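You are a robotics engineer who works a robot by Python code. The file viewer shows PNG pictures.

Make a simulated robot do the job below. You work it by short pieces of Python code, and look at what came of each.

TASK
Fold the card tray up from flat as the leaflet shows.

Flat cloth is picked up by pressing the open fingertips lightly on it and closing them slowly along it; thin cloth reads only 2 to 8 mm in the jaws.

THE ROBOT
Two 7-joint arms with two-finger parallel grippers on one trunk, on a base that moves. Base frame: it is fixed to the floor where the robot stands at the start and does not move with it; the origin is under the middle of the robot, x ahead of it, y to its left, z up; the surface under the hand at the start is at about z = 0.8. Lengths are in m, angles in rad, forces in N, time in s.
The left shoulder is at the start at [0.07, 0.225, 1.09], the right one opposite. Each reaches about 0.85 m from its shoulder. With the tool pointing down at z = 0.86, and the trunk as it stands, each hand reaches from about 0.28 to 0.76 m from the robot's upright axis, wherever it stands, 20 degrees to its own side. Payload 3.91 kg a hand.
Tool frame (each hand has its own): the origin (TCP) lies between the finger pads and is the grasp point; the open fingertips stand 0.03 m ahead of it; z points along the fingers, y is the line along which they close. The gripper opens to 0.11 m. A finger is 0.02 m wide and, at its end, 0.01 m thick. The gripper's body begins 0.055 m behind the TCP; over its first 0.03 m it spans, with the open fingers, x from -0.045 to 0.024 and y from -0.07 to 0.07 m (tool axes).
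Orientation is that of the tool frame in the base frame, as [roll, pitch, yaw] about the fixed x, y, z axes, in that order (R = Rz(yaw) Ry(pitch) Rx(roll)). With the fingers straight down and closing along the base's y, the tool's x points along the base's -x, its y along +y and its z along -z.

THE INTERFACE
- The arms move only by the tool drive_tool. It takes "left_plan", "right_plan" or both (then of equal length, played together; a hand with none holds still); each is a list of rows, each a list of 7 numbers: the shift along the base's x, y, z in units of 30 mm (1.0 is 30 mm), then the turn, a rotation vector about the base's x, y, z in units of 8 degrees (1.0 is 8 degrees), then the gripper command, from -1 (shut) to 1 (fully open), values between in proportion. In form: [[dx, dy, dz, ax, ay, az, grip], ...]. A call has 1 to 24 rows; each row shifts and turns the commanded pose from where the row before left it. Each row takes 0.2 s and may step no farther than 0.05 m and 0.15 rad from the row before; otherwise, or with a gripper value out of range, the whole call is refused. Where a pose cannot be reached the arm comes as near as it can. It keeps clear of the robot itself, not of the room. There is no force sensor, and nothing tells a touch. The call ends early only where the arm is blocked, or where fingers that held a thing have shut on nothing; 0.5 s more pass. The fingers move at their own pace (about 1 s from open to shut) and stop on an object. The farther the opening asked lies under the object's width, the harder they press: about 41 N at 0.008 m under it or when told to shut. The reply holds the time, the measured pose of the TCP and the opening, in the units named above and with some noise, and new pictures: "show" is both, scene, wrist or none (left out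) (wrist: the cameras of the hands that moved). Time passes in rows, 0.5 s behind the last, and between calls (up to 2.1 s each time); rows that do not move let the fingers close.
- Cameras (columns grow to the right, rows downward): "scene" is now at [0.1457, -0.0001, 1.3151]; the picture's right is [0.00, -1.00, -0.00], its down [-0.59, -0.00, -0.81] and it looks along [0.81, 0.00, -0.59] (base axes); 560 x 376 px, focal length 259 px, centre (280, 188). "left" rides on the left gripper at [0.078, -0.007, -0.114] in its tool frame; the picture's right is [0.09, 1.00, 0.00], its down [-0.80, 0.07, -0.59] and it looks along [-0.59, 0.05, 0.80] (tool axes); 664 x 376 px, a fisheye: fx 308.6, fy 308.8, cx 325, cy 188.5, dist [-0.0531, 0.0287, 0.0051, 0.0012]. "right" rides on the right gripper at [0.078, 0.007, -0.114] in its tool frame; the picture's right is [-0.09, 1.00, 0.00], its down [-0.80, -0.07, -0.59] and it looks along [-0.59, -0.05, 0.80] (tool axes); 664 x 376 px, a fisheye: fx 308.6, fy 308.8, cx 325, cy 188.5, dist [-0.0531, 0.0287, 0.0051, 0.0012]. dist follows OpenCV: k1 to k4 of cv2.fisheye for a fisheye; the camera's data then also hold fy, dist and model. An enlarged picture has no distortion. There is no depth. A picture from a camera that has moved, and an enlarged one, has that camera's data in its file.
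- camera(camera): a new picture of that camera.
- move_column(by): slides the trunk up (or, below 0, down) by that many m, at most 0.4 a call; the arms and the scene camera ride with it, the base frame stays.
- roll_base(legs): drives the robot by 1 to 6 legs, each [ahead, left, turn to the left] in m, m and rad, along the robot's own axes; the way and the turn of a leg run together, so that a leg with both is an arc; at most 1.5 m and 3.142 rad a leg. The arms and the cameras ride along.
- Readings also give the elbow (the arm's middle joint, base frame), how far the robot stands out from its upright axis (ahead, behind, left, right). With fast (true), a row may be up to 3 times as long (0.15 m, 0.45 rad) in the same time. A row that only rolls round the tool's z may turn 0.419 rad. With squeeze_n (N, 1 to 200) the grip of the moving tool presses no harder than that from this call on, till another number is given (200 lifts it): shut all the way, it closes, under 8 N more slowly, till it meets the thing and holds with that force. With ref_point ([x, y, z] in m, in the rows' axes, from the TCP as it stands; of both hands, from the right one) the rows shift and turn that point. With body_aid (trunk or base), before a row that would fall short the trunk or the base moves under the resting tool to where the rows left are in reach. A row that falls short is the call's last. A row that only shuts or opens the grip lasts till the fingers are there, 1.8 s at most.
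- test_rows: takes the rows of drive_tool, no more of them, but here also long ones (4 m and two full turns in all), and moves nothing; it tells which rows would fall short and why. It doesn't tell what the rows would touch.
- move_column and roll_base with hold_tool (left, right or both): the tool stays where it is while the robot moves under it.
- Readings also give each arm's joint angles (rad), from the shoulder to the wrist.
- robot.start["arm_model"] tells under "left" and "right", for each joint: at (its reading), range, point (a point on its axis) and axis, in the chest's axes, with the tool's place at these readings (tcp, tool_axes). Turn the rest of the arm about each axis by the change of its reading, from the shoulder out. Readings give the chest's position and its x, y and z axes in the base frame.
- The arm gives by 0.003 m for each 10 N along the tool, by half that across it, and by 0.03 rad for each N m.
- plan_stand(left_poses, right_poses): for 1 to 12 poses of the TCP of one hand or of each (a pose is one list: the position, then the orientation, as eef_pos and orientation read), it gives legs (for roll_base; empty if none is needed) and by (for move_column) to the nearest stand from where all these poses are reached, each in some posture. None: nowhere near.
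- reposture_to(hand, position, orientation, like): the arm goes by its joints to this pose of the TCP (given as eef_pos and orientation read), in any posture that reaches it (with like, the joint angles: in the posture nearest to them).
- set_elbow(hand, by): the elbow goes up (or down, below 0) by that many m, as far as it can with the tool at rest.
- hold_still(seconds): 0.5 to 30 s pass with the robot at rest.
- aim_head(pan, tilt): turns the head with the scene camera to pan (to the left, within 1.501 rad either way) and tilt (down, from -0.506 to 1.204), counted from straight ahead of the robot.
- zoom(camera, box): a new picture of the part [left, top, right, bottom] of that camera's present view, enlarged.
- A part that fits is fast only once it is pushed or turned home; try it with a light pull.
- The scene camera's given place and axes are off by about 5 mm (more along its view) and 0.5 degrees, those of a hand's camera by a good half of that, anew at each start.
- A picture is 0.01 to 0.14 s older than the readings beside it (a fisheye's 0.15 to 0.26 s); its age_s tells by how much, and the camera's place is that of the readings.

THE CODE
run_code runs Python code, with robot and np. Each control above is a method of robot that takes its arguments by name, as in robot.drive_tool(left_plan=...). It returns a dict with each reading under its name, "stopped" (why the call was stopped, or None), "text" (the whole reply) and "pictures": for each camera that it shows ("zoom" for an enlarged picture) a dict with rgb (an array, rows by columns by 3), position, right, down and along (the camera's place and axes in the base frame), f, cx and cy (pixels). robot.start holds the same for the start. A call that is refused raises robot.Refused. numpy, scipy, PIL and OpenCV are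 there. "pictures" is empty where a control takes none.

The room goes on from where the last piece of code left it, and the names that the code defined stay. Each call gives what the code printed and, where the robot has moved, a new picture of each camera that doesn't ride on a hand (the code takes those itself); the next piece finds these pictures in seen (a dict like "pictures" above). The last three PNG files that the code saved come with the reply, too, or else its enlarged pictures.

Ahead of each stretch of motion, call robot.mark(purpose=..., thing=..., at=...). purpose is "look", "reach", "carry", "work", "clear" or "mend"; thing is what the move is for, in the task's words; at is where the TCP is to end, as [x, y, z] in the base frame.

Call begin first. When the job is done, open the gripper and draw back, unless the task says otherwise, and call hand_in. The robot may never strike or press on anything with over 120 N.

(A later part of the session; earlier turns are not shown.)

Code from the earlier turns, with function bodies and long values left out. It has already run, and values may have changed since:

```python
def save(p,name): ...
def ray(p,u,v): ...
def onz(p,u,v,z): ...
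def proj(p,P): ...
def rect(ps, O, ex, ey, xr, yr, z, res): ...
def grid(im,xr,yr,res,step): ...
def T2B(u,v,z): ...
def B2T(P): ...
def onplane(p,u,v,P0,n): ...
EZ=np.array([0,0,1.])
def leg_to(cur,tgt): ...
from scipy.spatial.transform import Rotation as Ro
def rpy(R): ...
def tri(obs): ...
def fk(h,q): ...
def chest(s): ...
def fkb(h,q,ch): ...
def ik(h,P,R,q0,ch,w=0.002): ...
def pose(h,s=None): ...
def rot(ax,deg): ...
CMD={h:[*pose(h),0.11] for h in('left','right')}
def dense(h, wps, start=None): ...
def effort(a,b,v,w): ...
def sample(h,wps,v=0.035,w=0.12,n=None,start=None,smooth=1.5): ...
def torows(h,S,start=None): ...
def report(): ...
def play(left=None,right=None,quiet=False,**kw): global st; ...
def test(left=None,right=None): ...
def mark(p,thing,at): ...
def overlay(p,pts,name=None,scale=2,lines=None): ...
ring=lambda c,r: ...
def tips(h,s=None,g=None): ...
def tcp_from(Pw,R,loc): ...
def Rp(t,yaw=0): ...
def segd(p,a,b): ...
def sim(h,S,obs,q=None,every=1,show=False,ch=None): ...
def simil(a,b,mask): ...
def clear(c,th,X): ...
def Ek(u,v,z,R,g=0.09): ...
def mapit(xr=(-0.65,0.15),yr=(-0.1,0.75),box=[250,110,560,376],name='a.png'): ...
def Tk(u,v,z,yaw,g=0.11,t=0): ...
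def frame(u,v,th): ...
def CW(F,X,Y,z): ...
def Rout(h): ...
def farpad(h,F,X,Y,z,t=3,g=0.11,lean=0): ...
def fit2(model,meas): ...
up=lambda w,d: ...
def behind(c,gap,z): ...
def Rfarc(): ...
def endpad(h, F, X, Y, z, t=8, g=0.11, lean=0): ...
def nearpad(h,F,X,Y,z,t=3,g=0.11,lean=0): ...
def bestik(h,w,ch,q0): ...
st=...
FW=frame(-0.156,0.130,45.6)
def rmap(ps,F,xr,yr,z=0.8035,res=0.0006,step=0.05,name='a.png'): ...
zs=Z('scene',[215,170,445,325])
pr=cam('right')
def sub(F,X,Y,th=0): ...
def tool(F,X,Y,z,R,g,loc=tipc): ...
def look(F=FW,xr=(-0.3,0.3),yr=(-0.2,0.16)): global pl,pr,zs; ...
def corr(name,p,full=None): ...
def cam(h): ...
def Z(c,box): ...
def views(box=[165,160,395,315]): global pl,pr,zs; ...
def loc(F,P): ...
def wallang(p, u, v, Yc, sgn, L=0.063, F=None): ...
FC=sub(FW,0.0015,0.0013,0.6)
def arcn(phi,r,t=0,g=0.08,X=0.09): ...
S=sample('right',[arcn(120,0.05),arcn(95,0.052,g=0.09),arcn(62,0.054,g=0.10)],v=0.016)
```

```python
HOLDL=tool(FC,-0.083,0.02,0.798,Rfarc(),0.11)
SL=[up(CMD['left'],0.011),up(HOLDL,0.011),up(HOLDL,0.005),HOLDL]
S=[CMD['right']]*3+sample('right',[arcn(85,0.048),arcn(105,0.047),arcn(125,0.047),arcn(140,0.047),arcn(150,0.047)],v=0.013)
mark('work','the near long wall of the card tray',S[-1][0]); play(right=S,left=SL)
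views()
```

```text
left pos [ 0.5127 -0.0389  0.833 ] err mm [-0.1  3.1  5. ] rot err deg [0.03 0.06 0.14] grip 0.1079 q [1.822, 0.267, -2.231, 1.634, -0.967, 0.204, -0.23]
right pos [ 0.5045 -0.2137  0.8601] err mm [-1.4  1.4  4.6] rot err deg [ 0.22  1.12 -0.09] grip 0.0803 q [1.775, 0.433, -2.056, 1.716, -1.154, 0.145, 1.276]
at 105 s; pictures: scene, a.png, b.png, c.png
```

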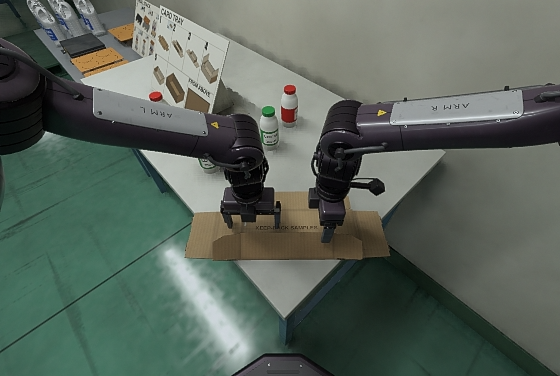

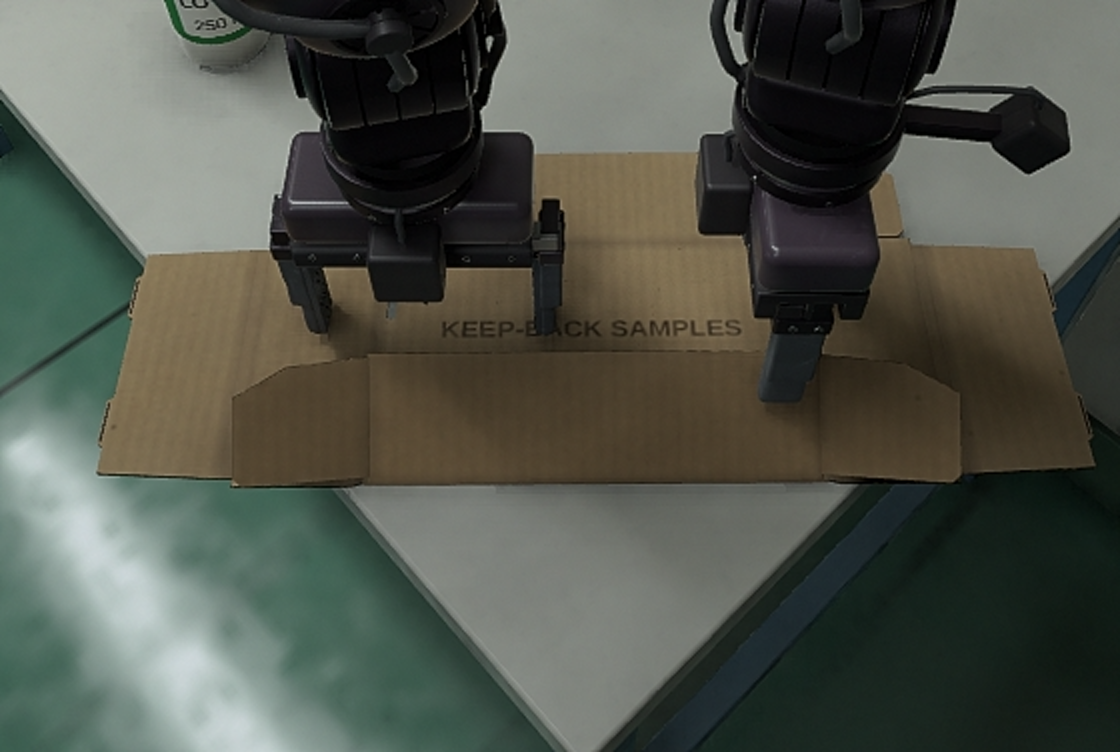

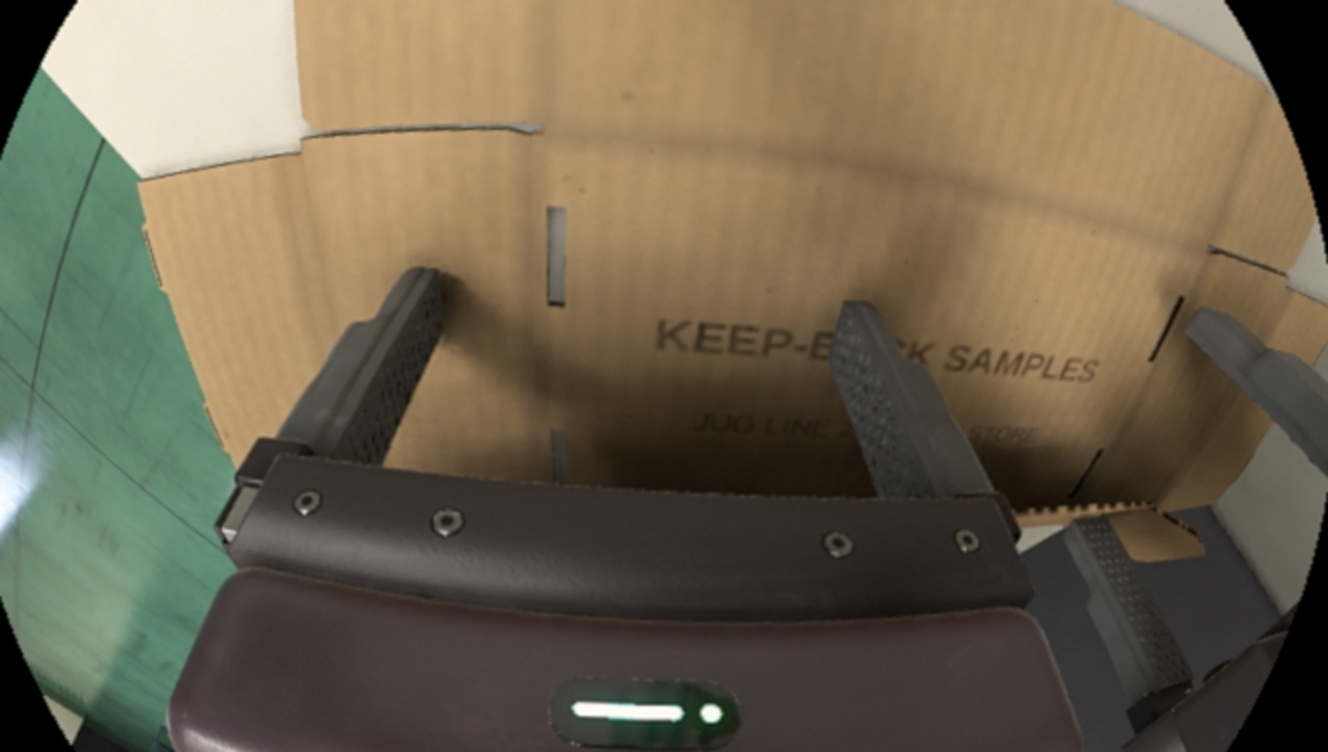

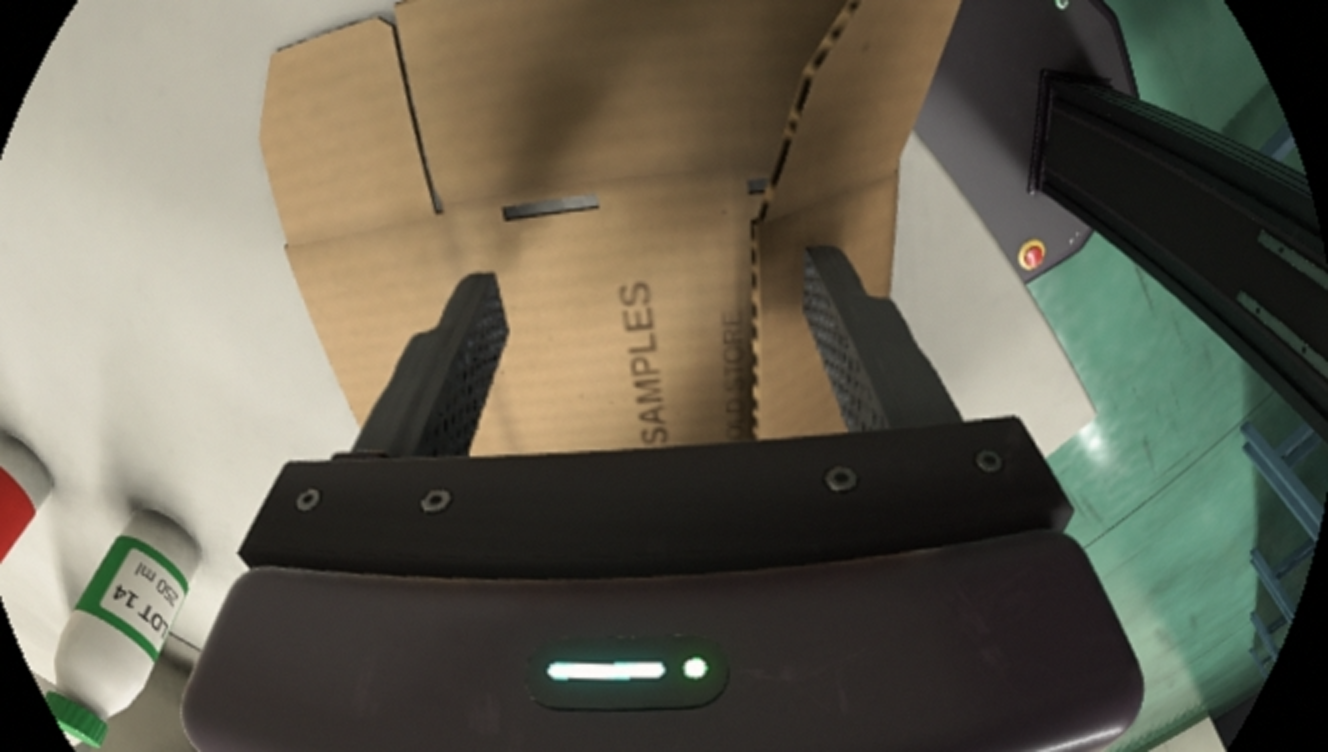

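```python
print(wallang(pr,755/2,300/2,-0.0670,-1))
S=sample('right',[arcn(125,0.05),arcn(98,0.052,g=0.09),arcn(66,0.054,g=0.10)],v=0.016)
mark('clear','the near long wall of the card tray',S[-1][0]); play(right=S)
views()
```

```text
[142.7, -124.2]
left pos [ 0.5129 -0.0389  0.833 ] err mm [0.1 3.1 5. ] rot err deg [0.03 0.17 0.14] grip 0.108 q [1.824, 0.269, -2.229, 1.639, -0.969, 0.204, -0.227]
right pos [ 0.453  -0.2164  0.8796] err mm [-0.2 -0.7 -1.7] rot err deg [-0.    0.03  0.13] grip 0.0998 q [1.813, 0.515, -2.007, 1.958, -1.203, 0.077, 1.422]
at 107 s; pictures: scene, a.png, b.png, c.png
```

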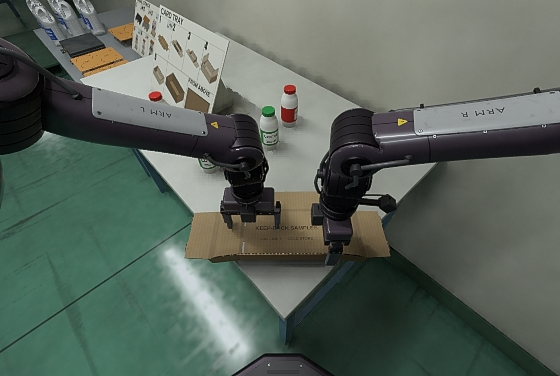

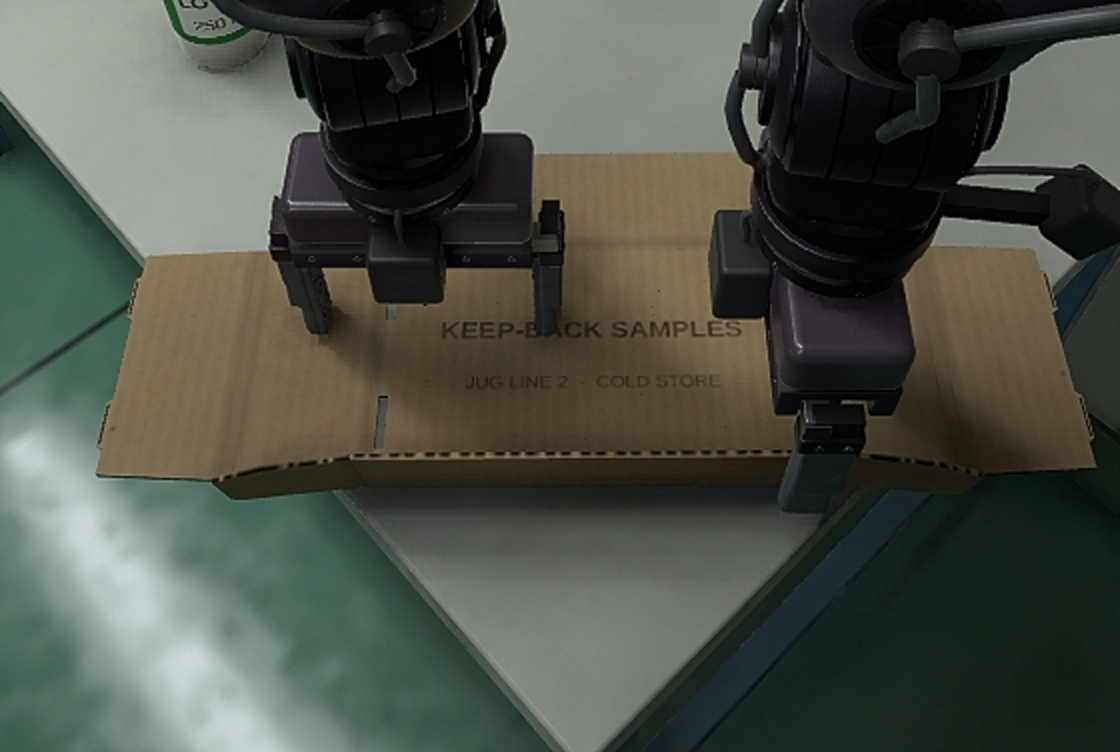

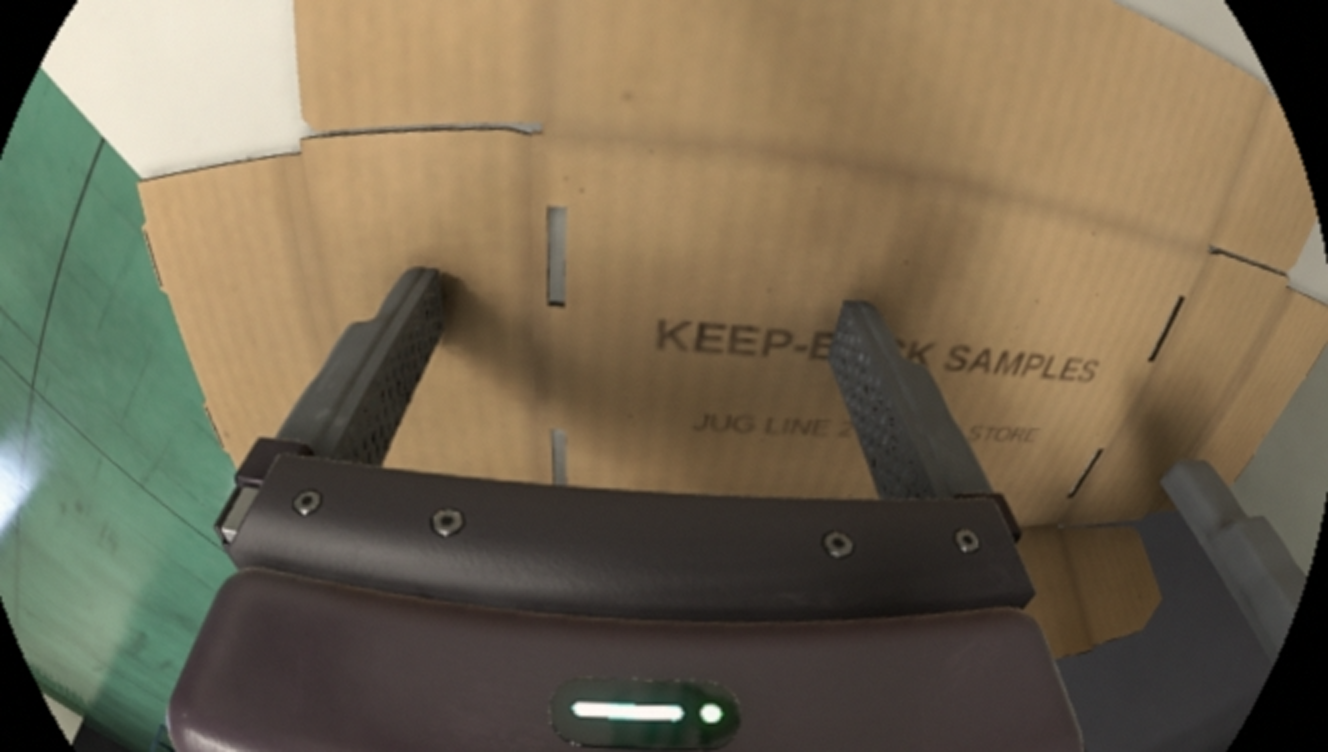

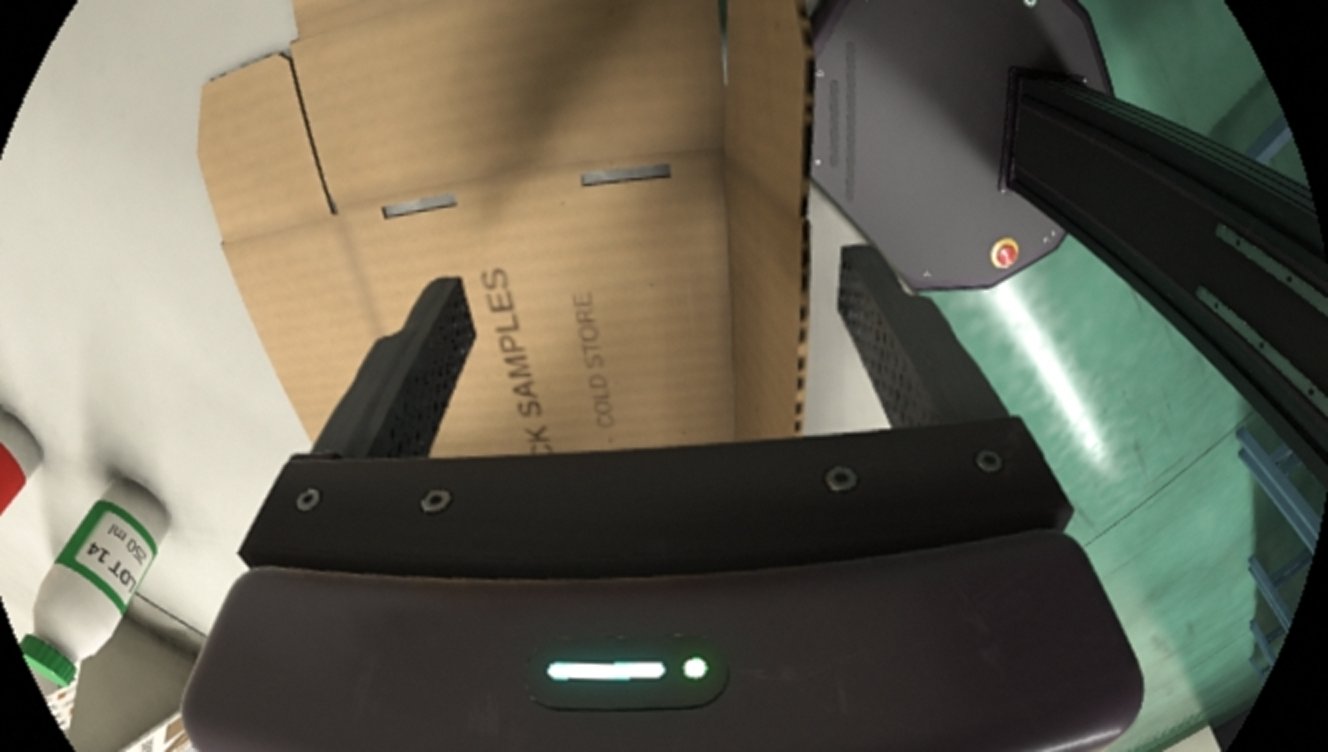

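```python
print(wallang(zs,300,453/2,-0.068,-1),wallang(pr,804/2,300/2,-0.068,-1))
FC=sub(FW,0.0015,0.0025,0.9)
HOLDL=tool(FC,-0.083,-0.003,0.797,Rfarc(),0.11)
SL=[up(CMD['left'],0.011),up(HOLDL,0.012),up(HOLDL,0.006),HOLDL]
for XW in(0.05,0.065,0.08):
    SR=sample('right',[up(CMD['right'],0.032),farpad('right',FC,XW,0.09,0.88,3),farpad('right',FC,XW,0.14,0.83,3),farpad('right',FC,XW,0.14,0.806,3)])
    r=test(right=SR+[farpad('right',FC,XW,0.11,0.83,12,0.08),farpad('right',FC,XW,0.06,0.85,5,0.07),farpad('right',FC,XW,0.03,0.83,0,0.07)],left=SL)
    if 'every row' in r['text']: break
print(XW)
if 'every row' in r['text']:
    SR+=[farpad('right',FC,XW,0.14,0.8003,3)]
    mark('reach','the far long wall of the card tray',SR[-1][0]); play(right=SR,left=SL)
views(); zf=Z('right',[170,110,270,210]); overlay(zf,[],'b.png',lines=tips('right')+[[CW(FC,-0.1,0.1325,0.8035),CW(FC,0.111,0.1325,0.8035)]],scale=1.5)
```

```text
[78.3, -126.4] [79.3, -51.9]
every row is in reach
0.05
left pos [ 0.4906 -0.0399  0.8334] err mm [-0.   2.4  6.4] rot err deg [ 0.03  0.   -0.27] grip 0.108 q [1.841, 0.291, -2.231, 1.73, -0.962, 0.168, -0.175]
right pos [ 0.5803 -0.1732  0.8328] err mm [-2.   0.7 -0.3] rot err deg [-0.11 -0.39 -0.28] grip 0.1097 q [1.686, 0.15, -2.117, 1.222, -1.126, 0.321, 1.112]
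at 109 s; pictures: scene, a.png, c.png, b.png
```

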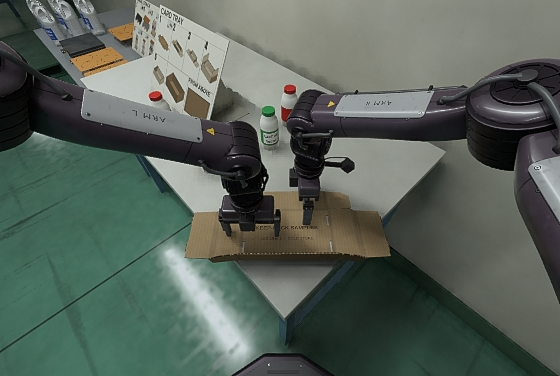

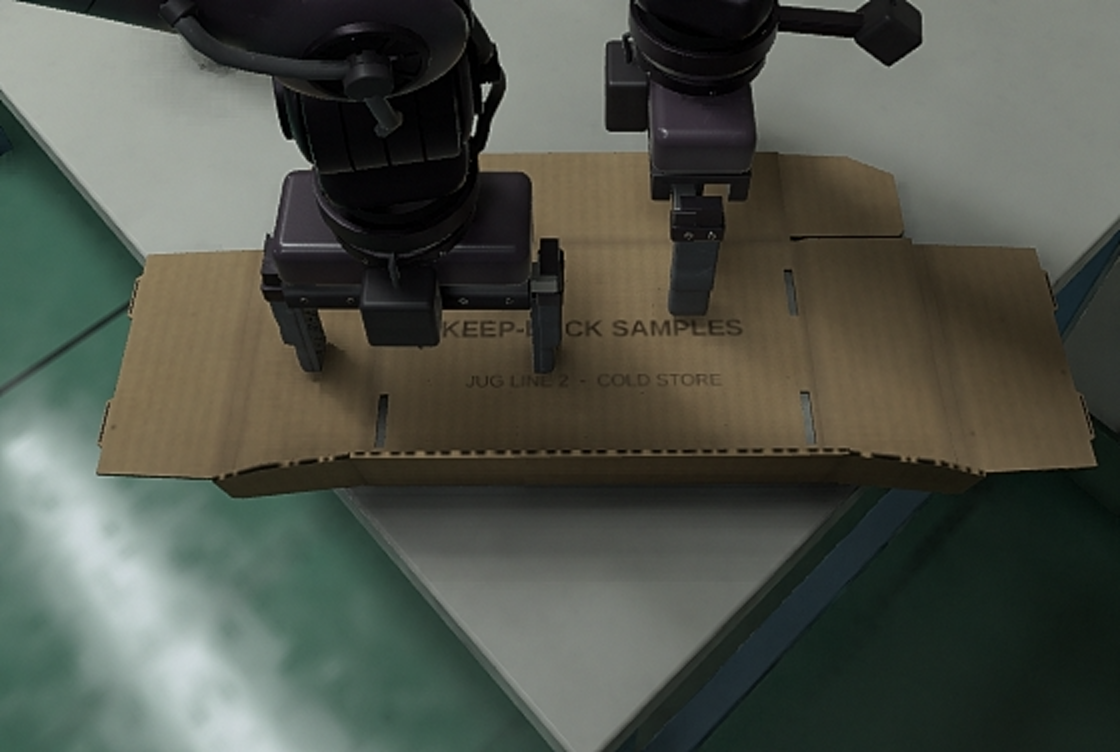

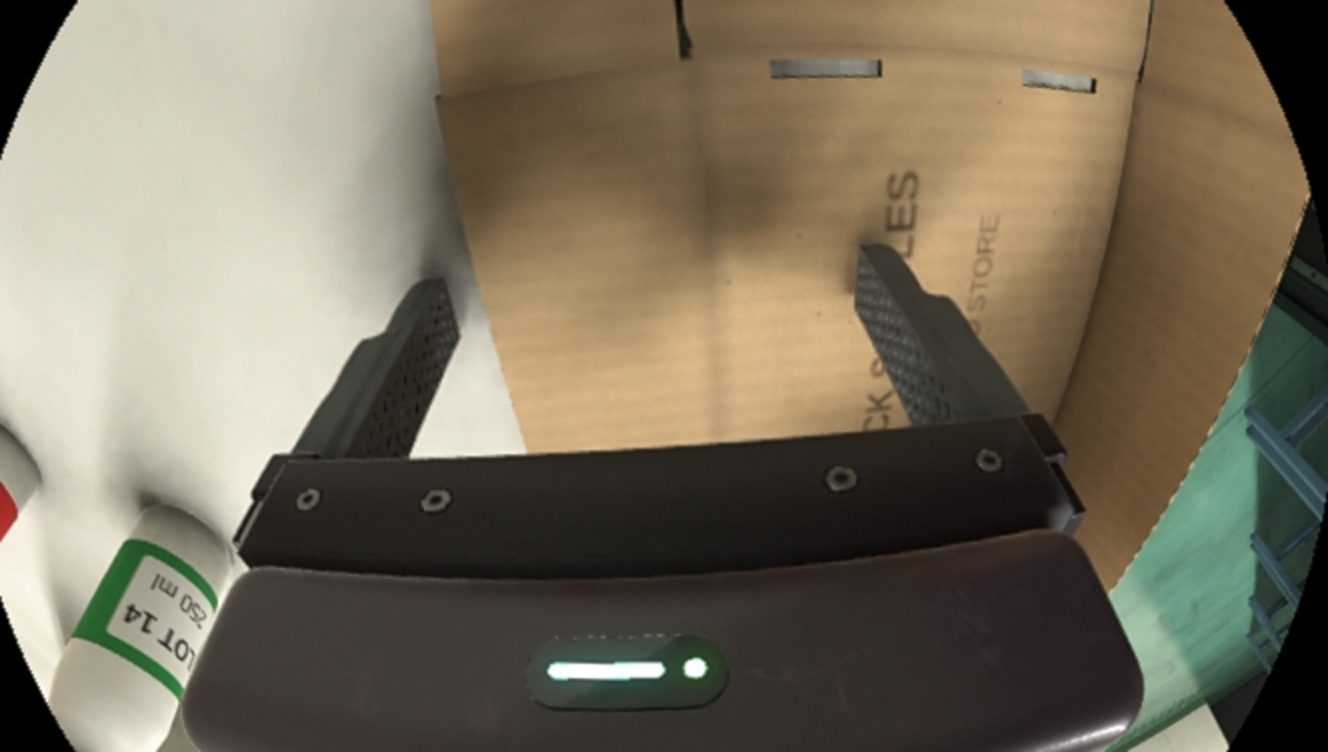

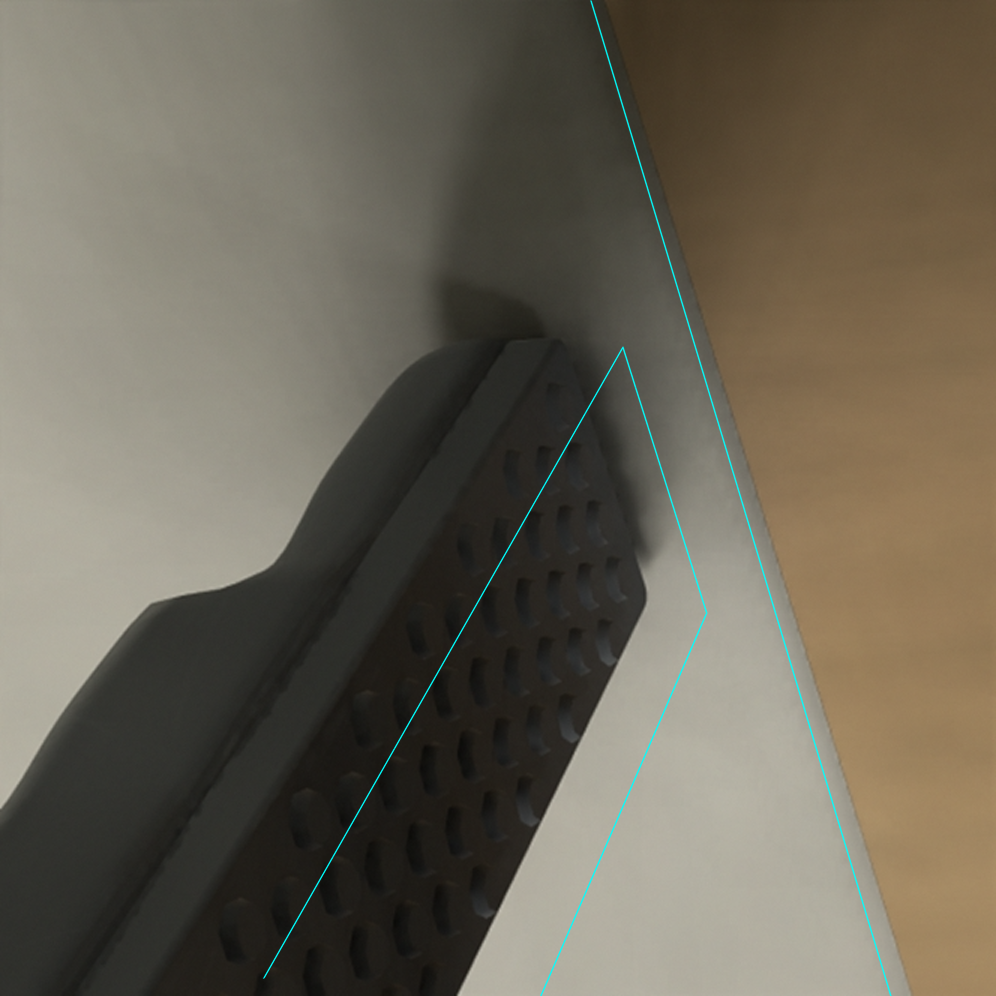

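```python
S=[farpad('right',FC,XW,0.138,0.798,3),farpad('right',FC,XW,0.133,0.798,3)]
mark('reach','the far long wall of the card tray',S[-1][0]); play(right=S)
def padpos(h,sg):
    P,R=pose(h); return loc(FC,P+R@np.array([0,sg*st[h+'_grip_width']/2,0.03])).round(4)
print(padpos('right',-1))
zf=Z('right',[170,110,270,210]); overlay(zf,[],'b.png',lines=tips('right')+[[CW(FC,-0.1,0.1325,0.8035),CW(FC,0.111,0.1325,0.8035)]],scale=1.5)
save(Z('left',[520,0,620,70]),'a.png')
```

```text
left pos [ 0.4907 -0.0399  0.8334] err mm [0.1 2.4 6.4] rot err deg [ 0.03  0.17 -0.16] grip 0.108 q [1.841, 0.291, -2.231, 1.73, -0.963, 0.169, -0.175]
right pos [ 0.5782 -0.1726  0.8315] err mm [2.9 1.4 0.7] rot err deg [ 0.02 -1.42 -0.34] grip 0.1098 q [1.689, 0.169, -2.108, 1.264, -1.117, 0.284, 1.134]
[0.049  0.1366 0.8   ]
at 110 s; pictures: scene, b.png, a.png
```

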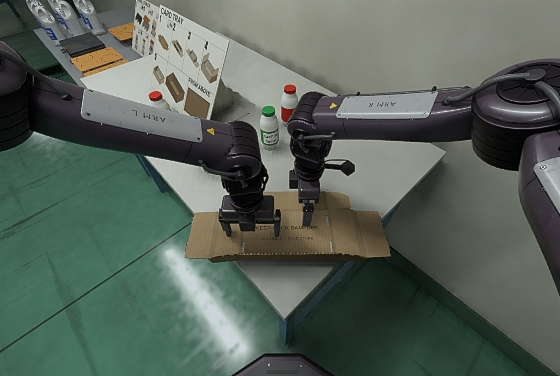

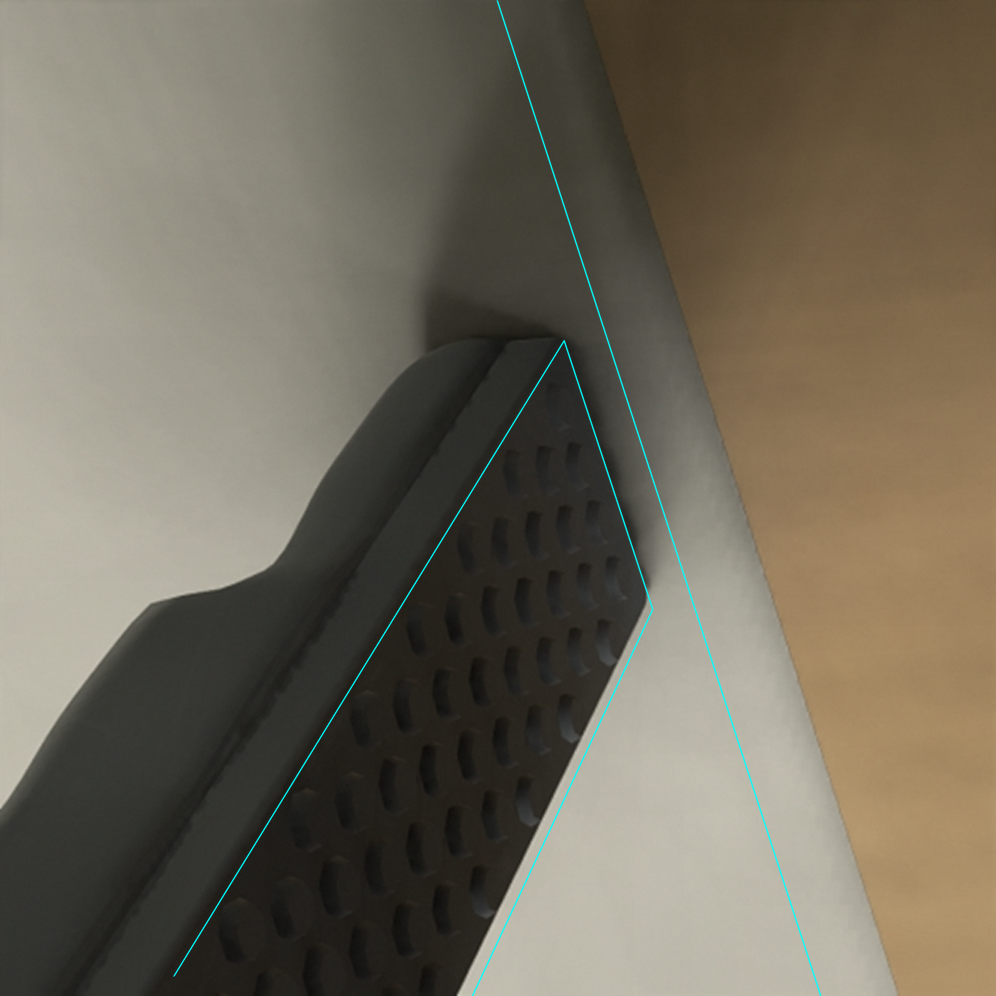

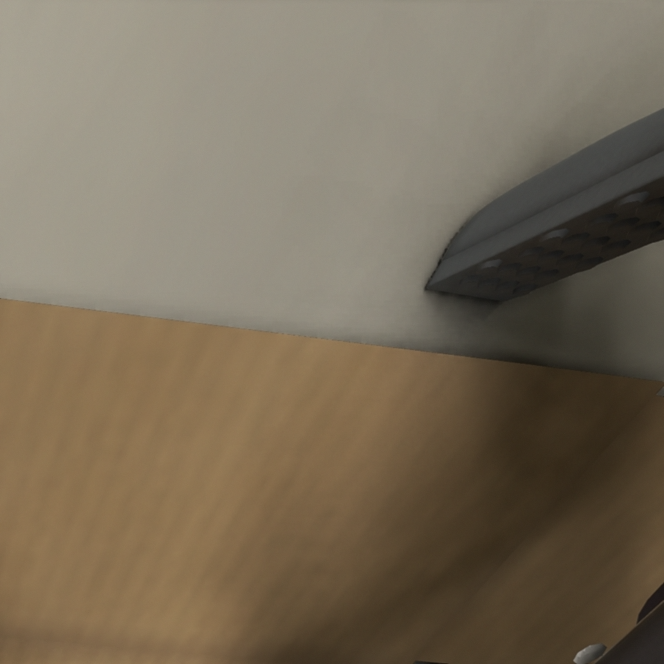

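```python
def fresh():
    global st
    r=robot.camera(camera='scene'); 
    if 'left_eef_pos' in r: st=r
    else: print('no readings',r.keys())
    return r
S=[farpad('right',FC,XW,0.135,0.8004,3),farpad('right',FC,XW,0.131,0.8004,3),farpad('right',FC,XW,0.1275,0.8004,3),farpad('right',FC,XW,0.1255,0.8006,3)]
for phi in(2.5,6,10,14,18,22,26,30):
    S.append(farpad('right',FC,XW,0.0685+0.063*np.cos(np.radians(phi))-0.0065,0.8004+0.062*np.sin(np.radians(phi)),3))
mark('work','the far long wall of the card tray',S[-1][0]); play(right=S)
fresh(); report(); print(padpos('right',-1))
views(); save(Z('right',[170,110,270,210]),'b.png')
```

```text
left pos [ 0.4899 -0.039   0.8322] err mm [-0.7  3.3  5.2] rot err deg [ 0.03  0.17 -0.84] grip 0.108 q [1.841, 0.29, -2.231, 1.73, -0.962, 0.171, -0.183]
right pos [ 0.5577 -0.1729  0.8625] err mm [-1.2  1.3 -1.7] rot err deg [-0.05 -0.27 -0.28] grip 0.1098 q [1.747, 0.222, -2.058, 1.381, -1.178, 0.293, 1.173]
no readings dict_keys(['stopped', 'text', 'taken', 'pictures'])
left pos [ 0.4899 -0.039   0.8322] err mm [-0.7  3.3  5.2] rot err deg [ 0.03  0.17 -0.84] grip 0.108 q [1.841, 0.29, -2.231, 1.73, -0.962, 0.171, -0.183]
right pos [ 0.5577 -0.1729  0.8625] err mm [-1.2  1.3 -1.7] rot err deg [-0.05 -0.27 -0.28] grip 0.1098 q [1.747, 0.222, -2.058, 1.381, -1.178, 0.293, 1.173]
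[0.0489 0.1154 0.8299]
at 113 s; pictures: scene, a.png, c.png, b.png
```

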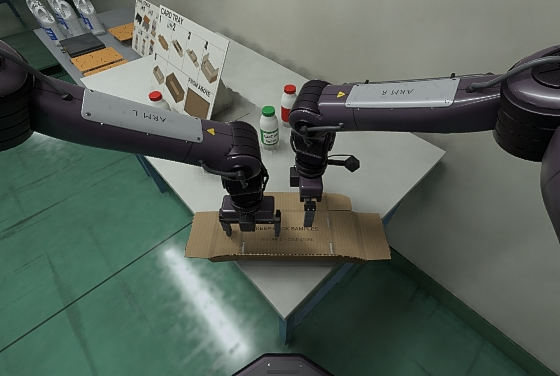

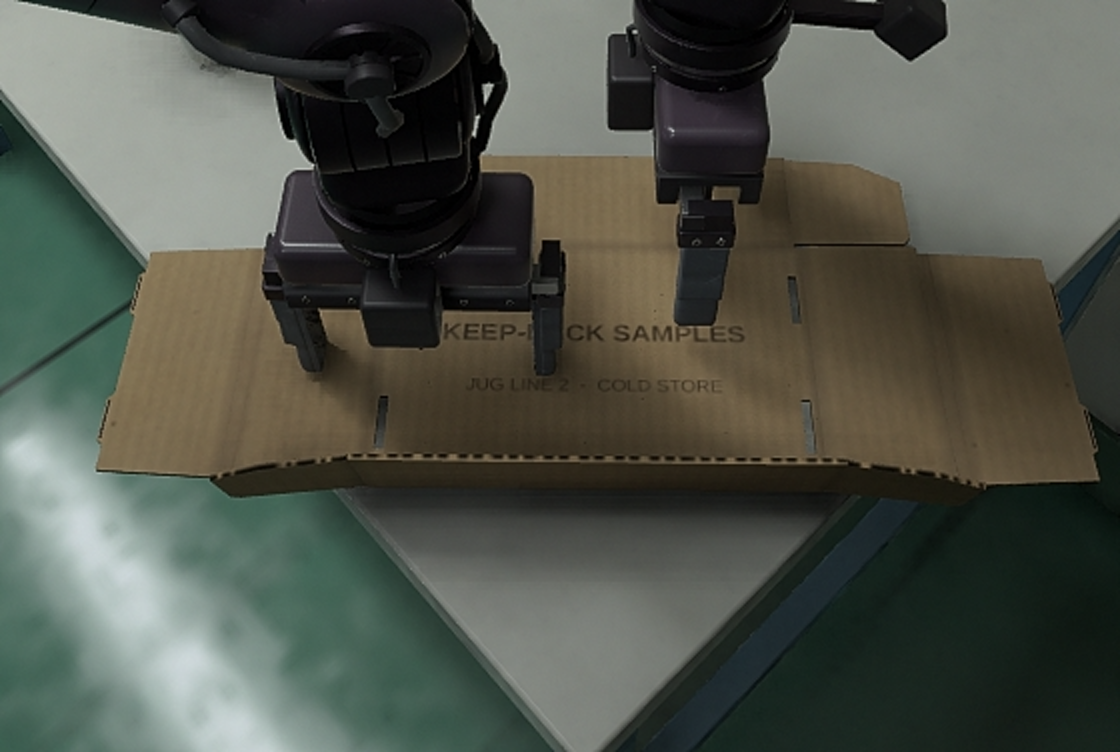

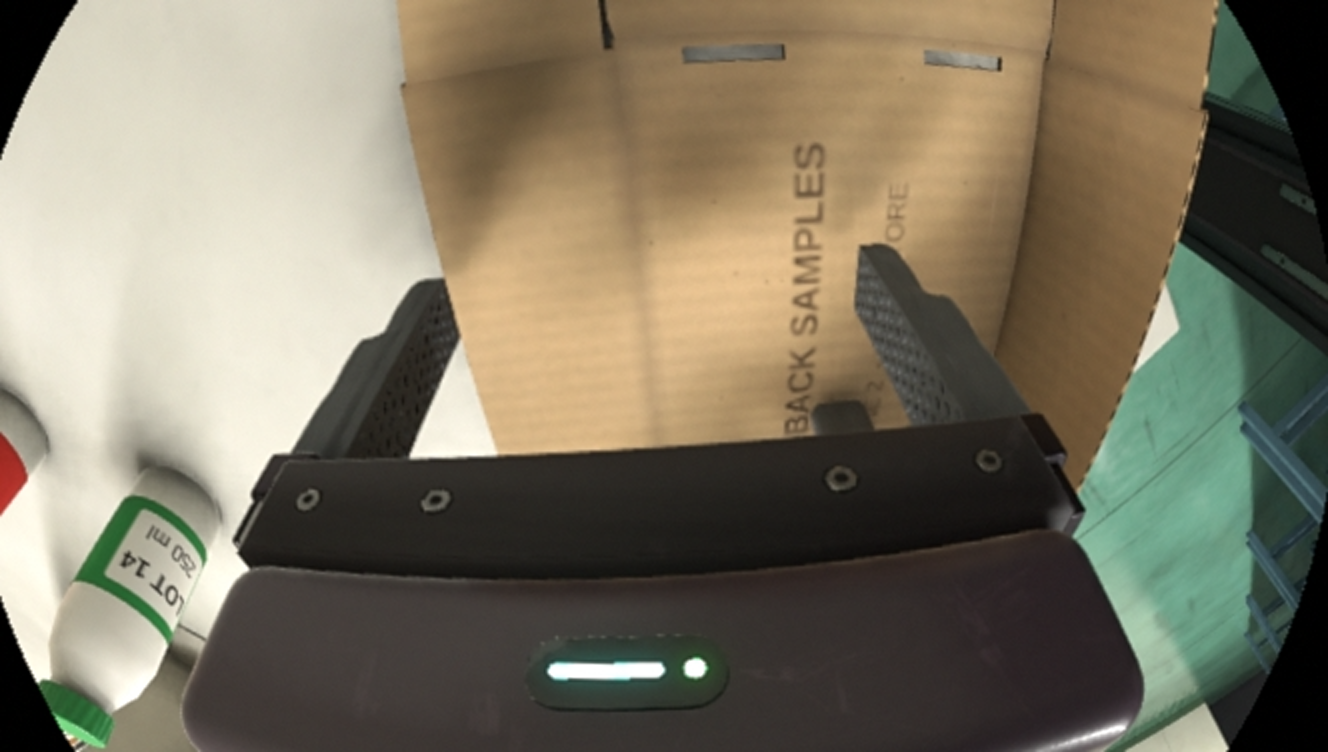

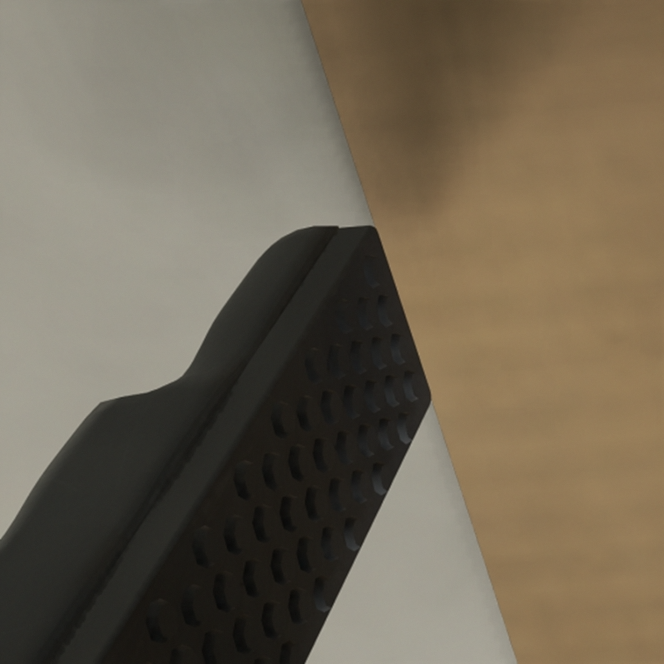

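```python
SX,SY=0.1075,0.036
def fitF(model,meas):
    m=np.array(model,float); q=np.array([loc(FW,x)[:2] for x in meas]); mc,qc=m.mean(0),q.mean(0)
    H=(m-mc).T@(q-qc); th=np.degrees(np.arctan2(H[0,1]-H[1,0],H[0,0]+H[1,1])); R=rot(EZ,th)[:2,:2]
    c=qc-R@mc; print('fit',c.round(4),th.round(2),'res mm',((m@R.T+c-q)*1000).round(1).tolist()); return sub(FW,c[0],c[1],th)
def px(p,L,z=0.803): return [onz(p,u/2,v/2,z) for u,v in L]
FC=fitF([(-SX,-SY),(SX,-SY),(SX,SY),(SX,SY),(SX,-SY)],px(zs,[(381,423),(809,426),(794,300)])+px(pr,[(733,54),(963,61)]))
def pinchL(F,X,r,g):
    R=rot([1,0,0],11)@Rout('right')
    return tool(F,X,-0.0695-r*np.cos(np.radians(79)),0.802+r*np.sin(np.radians(79)),R,g)
SR=sample('right',[farpad('right',FC,0.07,0.11,0.89,3),nearpad('right',FW,0.27,-0.09,0.92,5,0.06)])
SL=sample('left',[tool(FC,-0.083,-0.003,0.885,Rfarc(),0.10),pinchL(FC,0.02,0.09,0.04),pinchL(FC,0.02,0.03,0.03)],w=0.13)
SL+=[pinchL(FC,0.02,0.03,0.0)]
c0=loc(FW,FC[0]); th0=np.degrees(Ro.from_matrix(FW[1].T@FC[1]).as_rotvec()[2])
Fs=[sub(FW,c0[0]+(0.001-c0[0])*f,c0[1]+(-0.004-c0[1])*f,th0+(180-th0)*f) for f in np.linspace(0,1,19)[1:]]
S2=sample('left',[up(pinchL(F_,0.02,0.03,0.0),0.002) for F_ in Fs],w=0.14,start=SL[-1])
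print(len(SR),len(SL),len(S2))
r=test(left=SL+S2,right=SR)
```

```text
fit [ 0.0028 -0.0014] 0.78 res mm [[0.4, 0.2], [-0.1, 0.7], [-0.5, -0.5], [-0.0, -0.6], [0.2, 0.3]]
10 19 24
every row is in reach
at 113 s; pictures: scene
```

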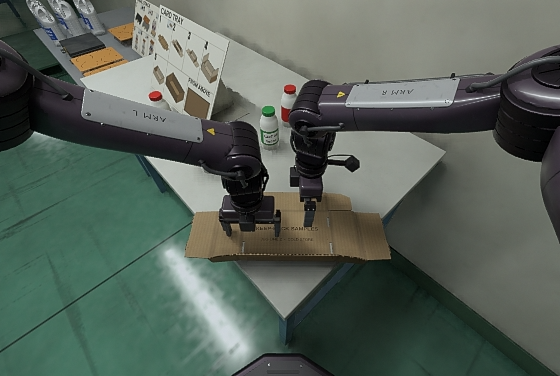

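```python
mark('reach','the standing long wall of the card tray',SL[-1][0]); play(left=SL,right=SR,squeeze_n=15)
views()
```

```text
left pos [ 0.4102 -0.1453  0.8604] err mm [-0.2  2.3 -0.5] rot err deg [ 0.34  0.14 -0.22] grip 0.0023 q [2.046, -0.091, -2.21, 1.96, -0.859, 0.033, -1.183]
right pos [ 0.4287 -0.3933  0.9504] err mm [-1.   0.4 -2.1] rot err deg [ 0.11 -0.08 -0.01] grip 0.059 q [2.14, 1.194, -2.112, 2.246, -1.393, 0.075, 1.033]
at 121 s; pictures: scene, a.png, b.png, c.png
```

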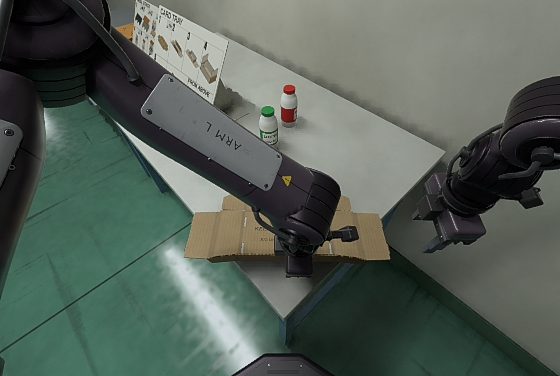

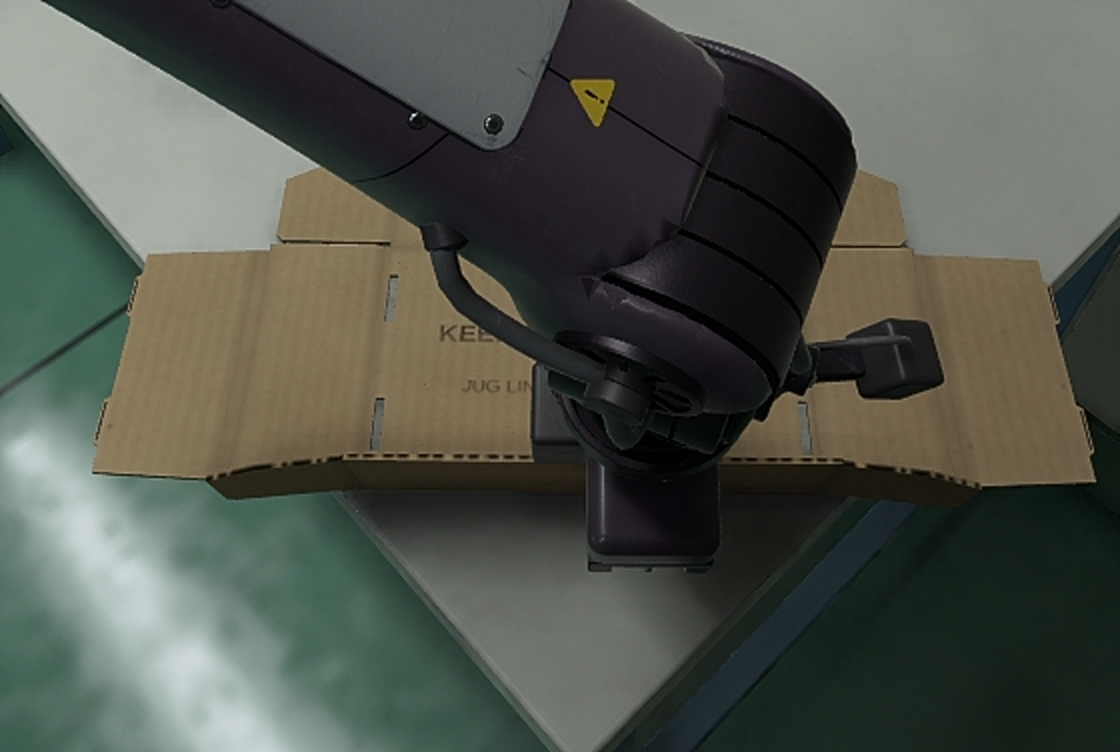

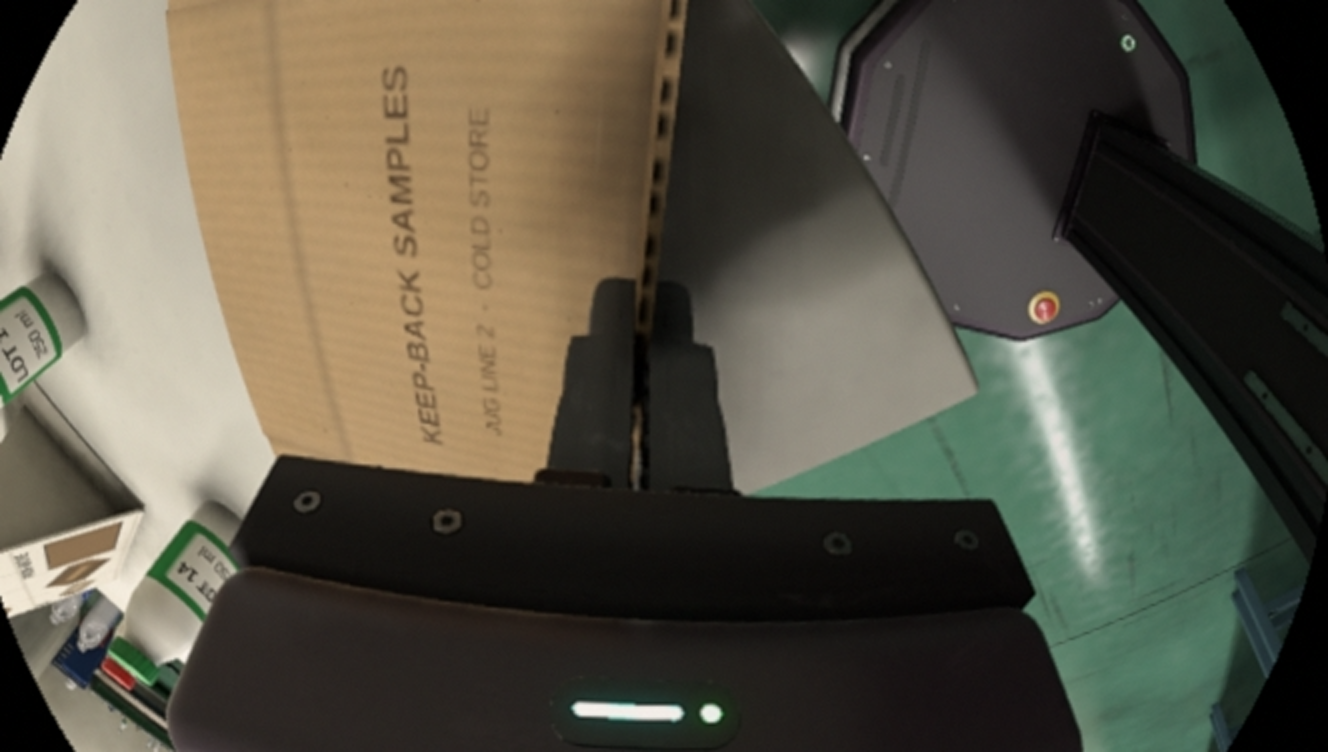

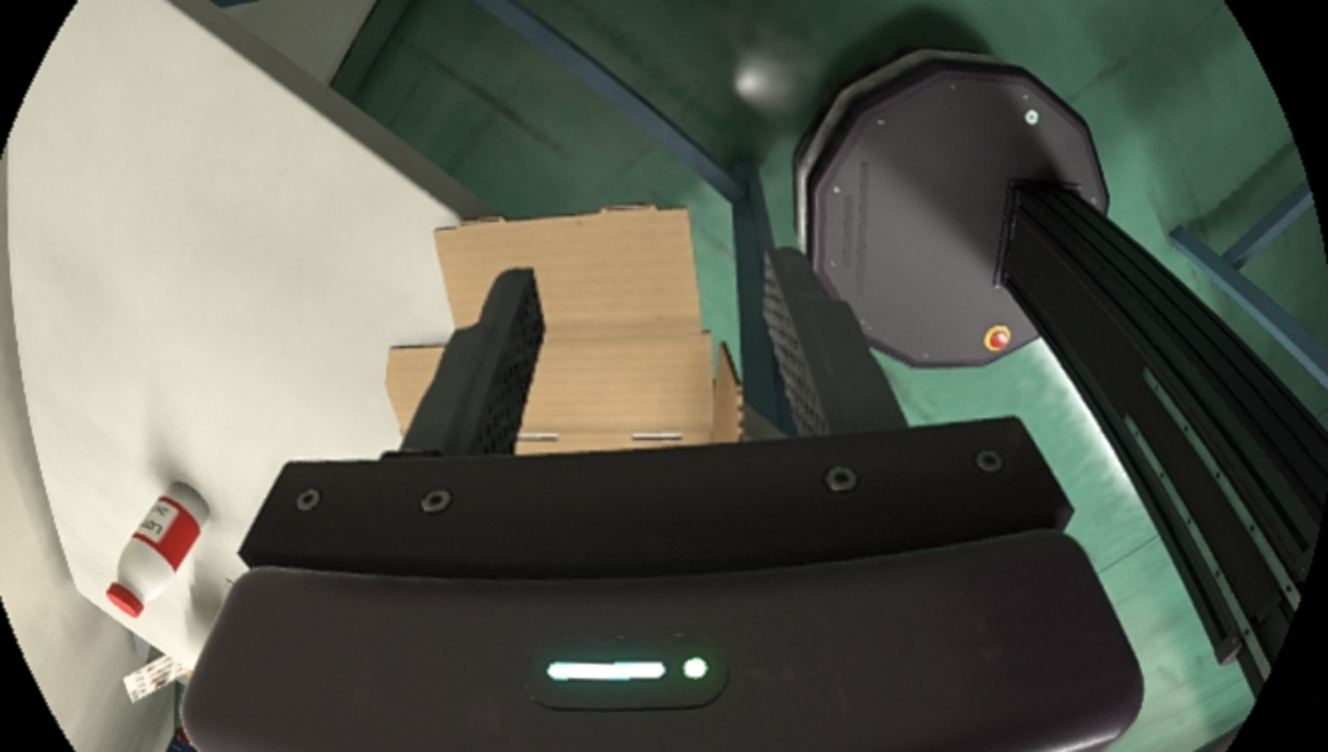

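```python
S2[-1]=pinchL(Fs[-1],0.02,0.03,0.0)
mark('carry','the card tray',S2[-1][0]); play(left=S2)
views()
```

```text
left pos [ 0.5411 -0.1897  0.863 ] err mm [-28.3 -85.    2.1] rot err deg [-6.000e-02  1.000e-02 -6.548e+01] grip 0.0023 q [1.635, -0.36, -2.046, 0.791, -1.447, 0.386, -0.042]
right pos [ 0.4289 -0.3933  0.9504] err mm [-0.8  0.4 -2.1] rot err deg [ 0.11 -0.08 -0.01] grip 0.059 q [2.145, 1.194, -2.108, 2.25, -1.398, 0.08, 1.037]
at 125 s; pictures: scene, a.png, b.png, c.png
```

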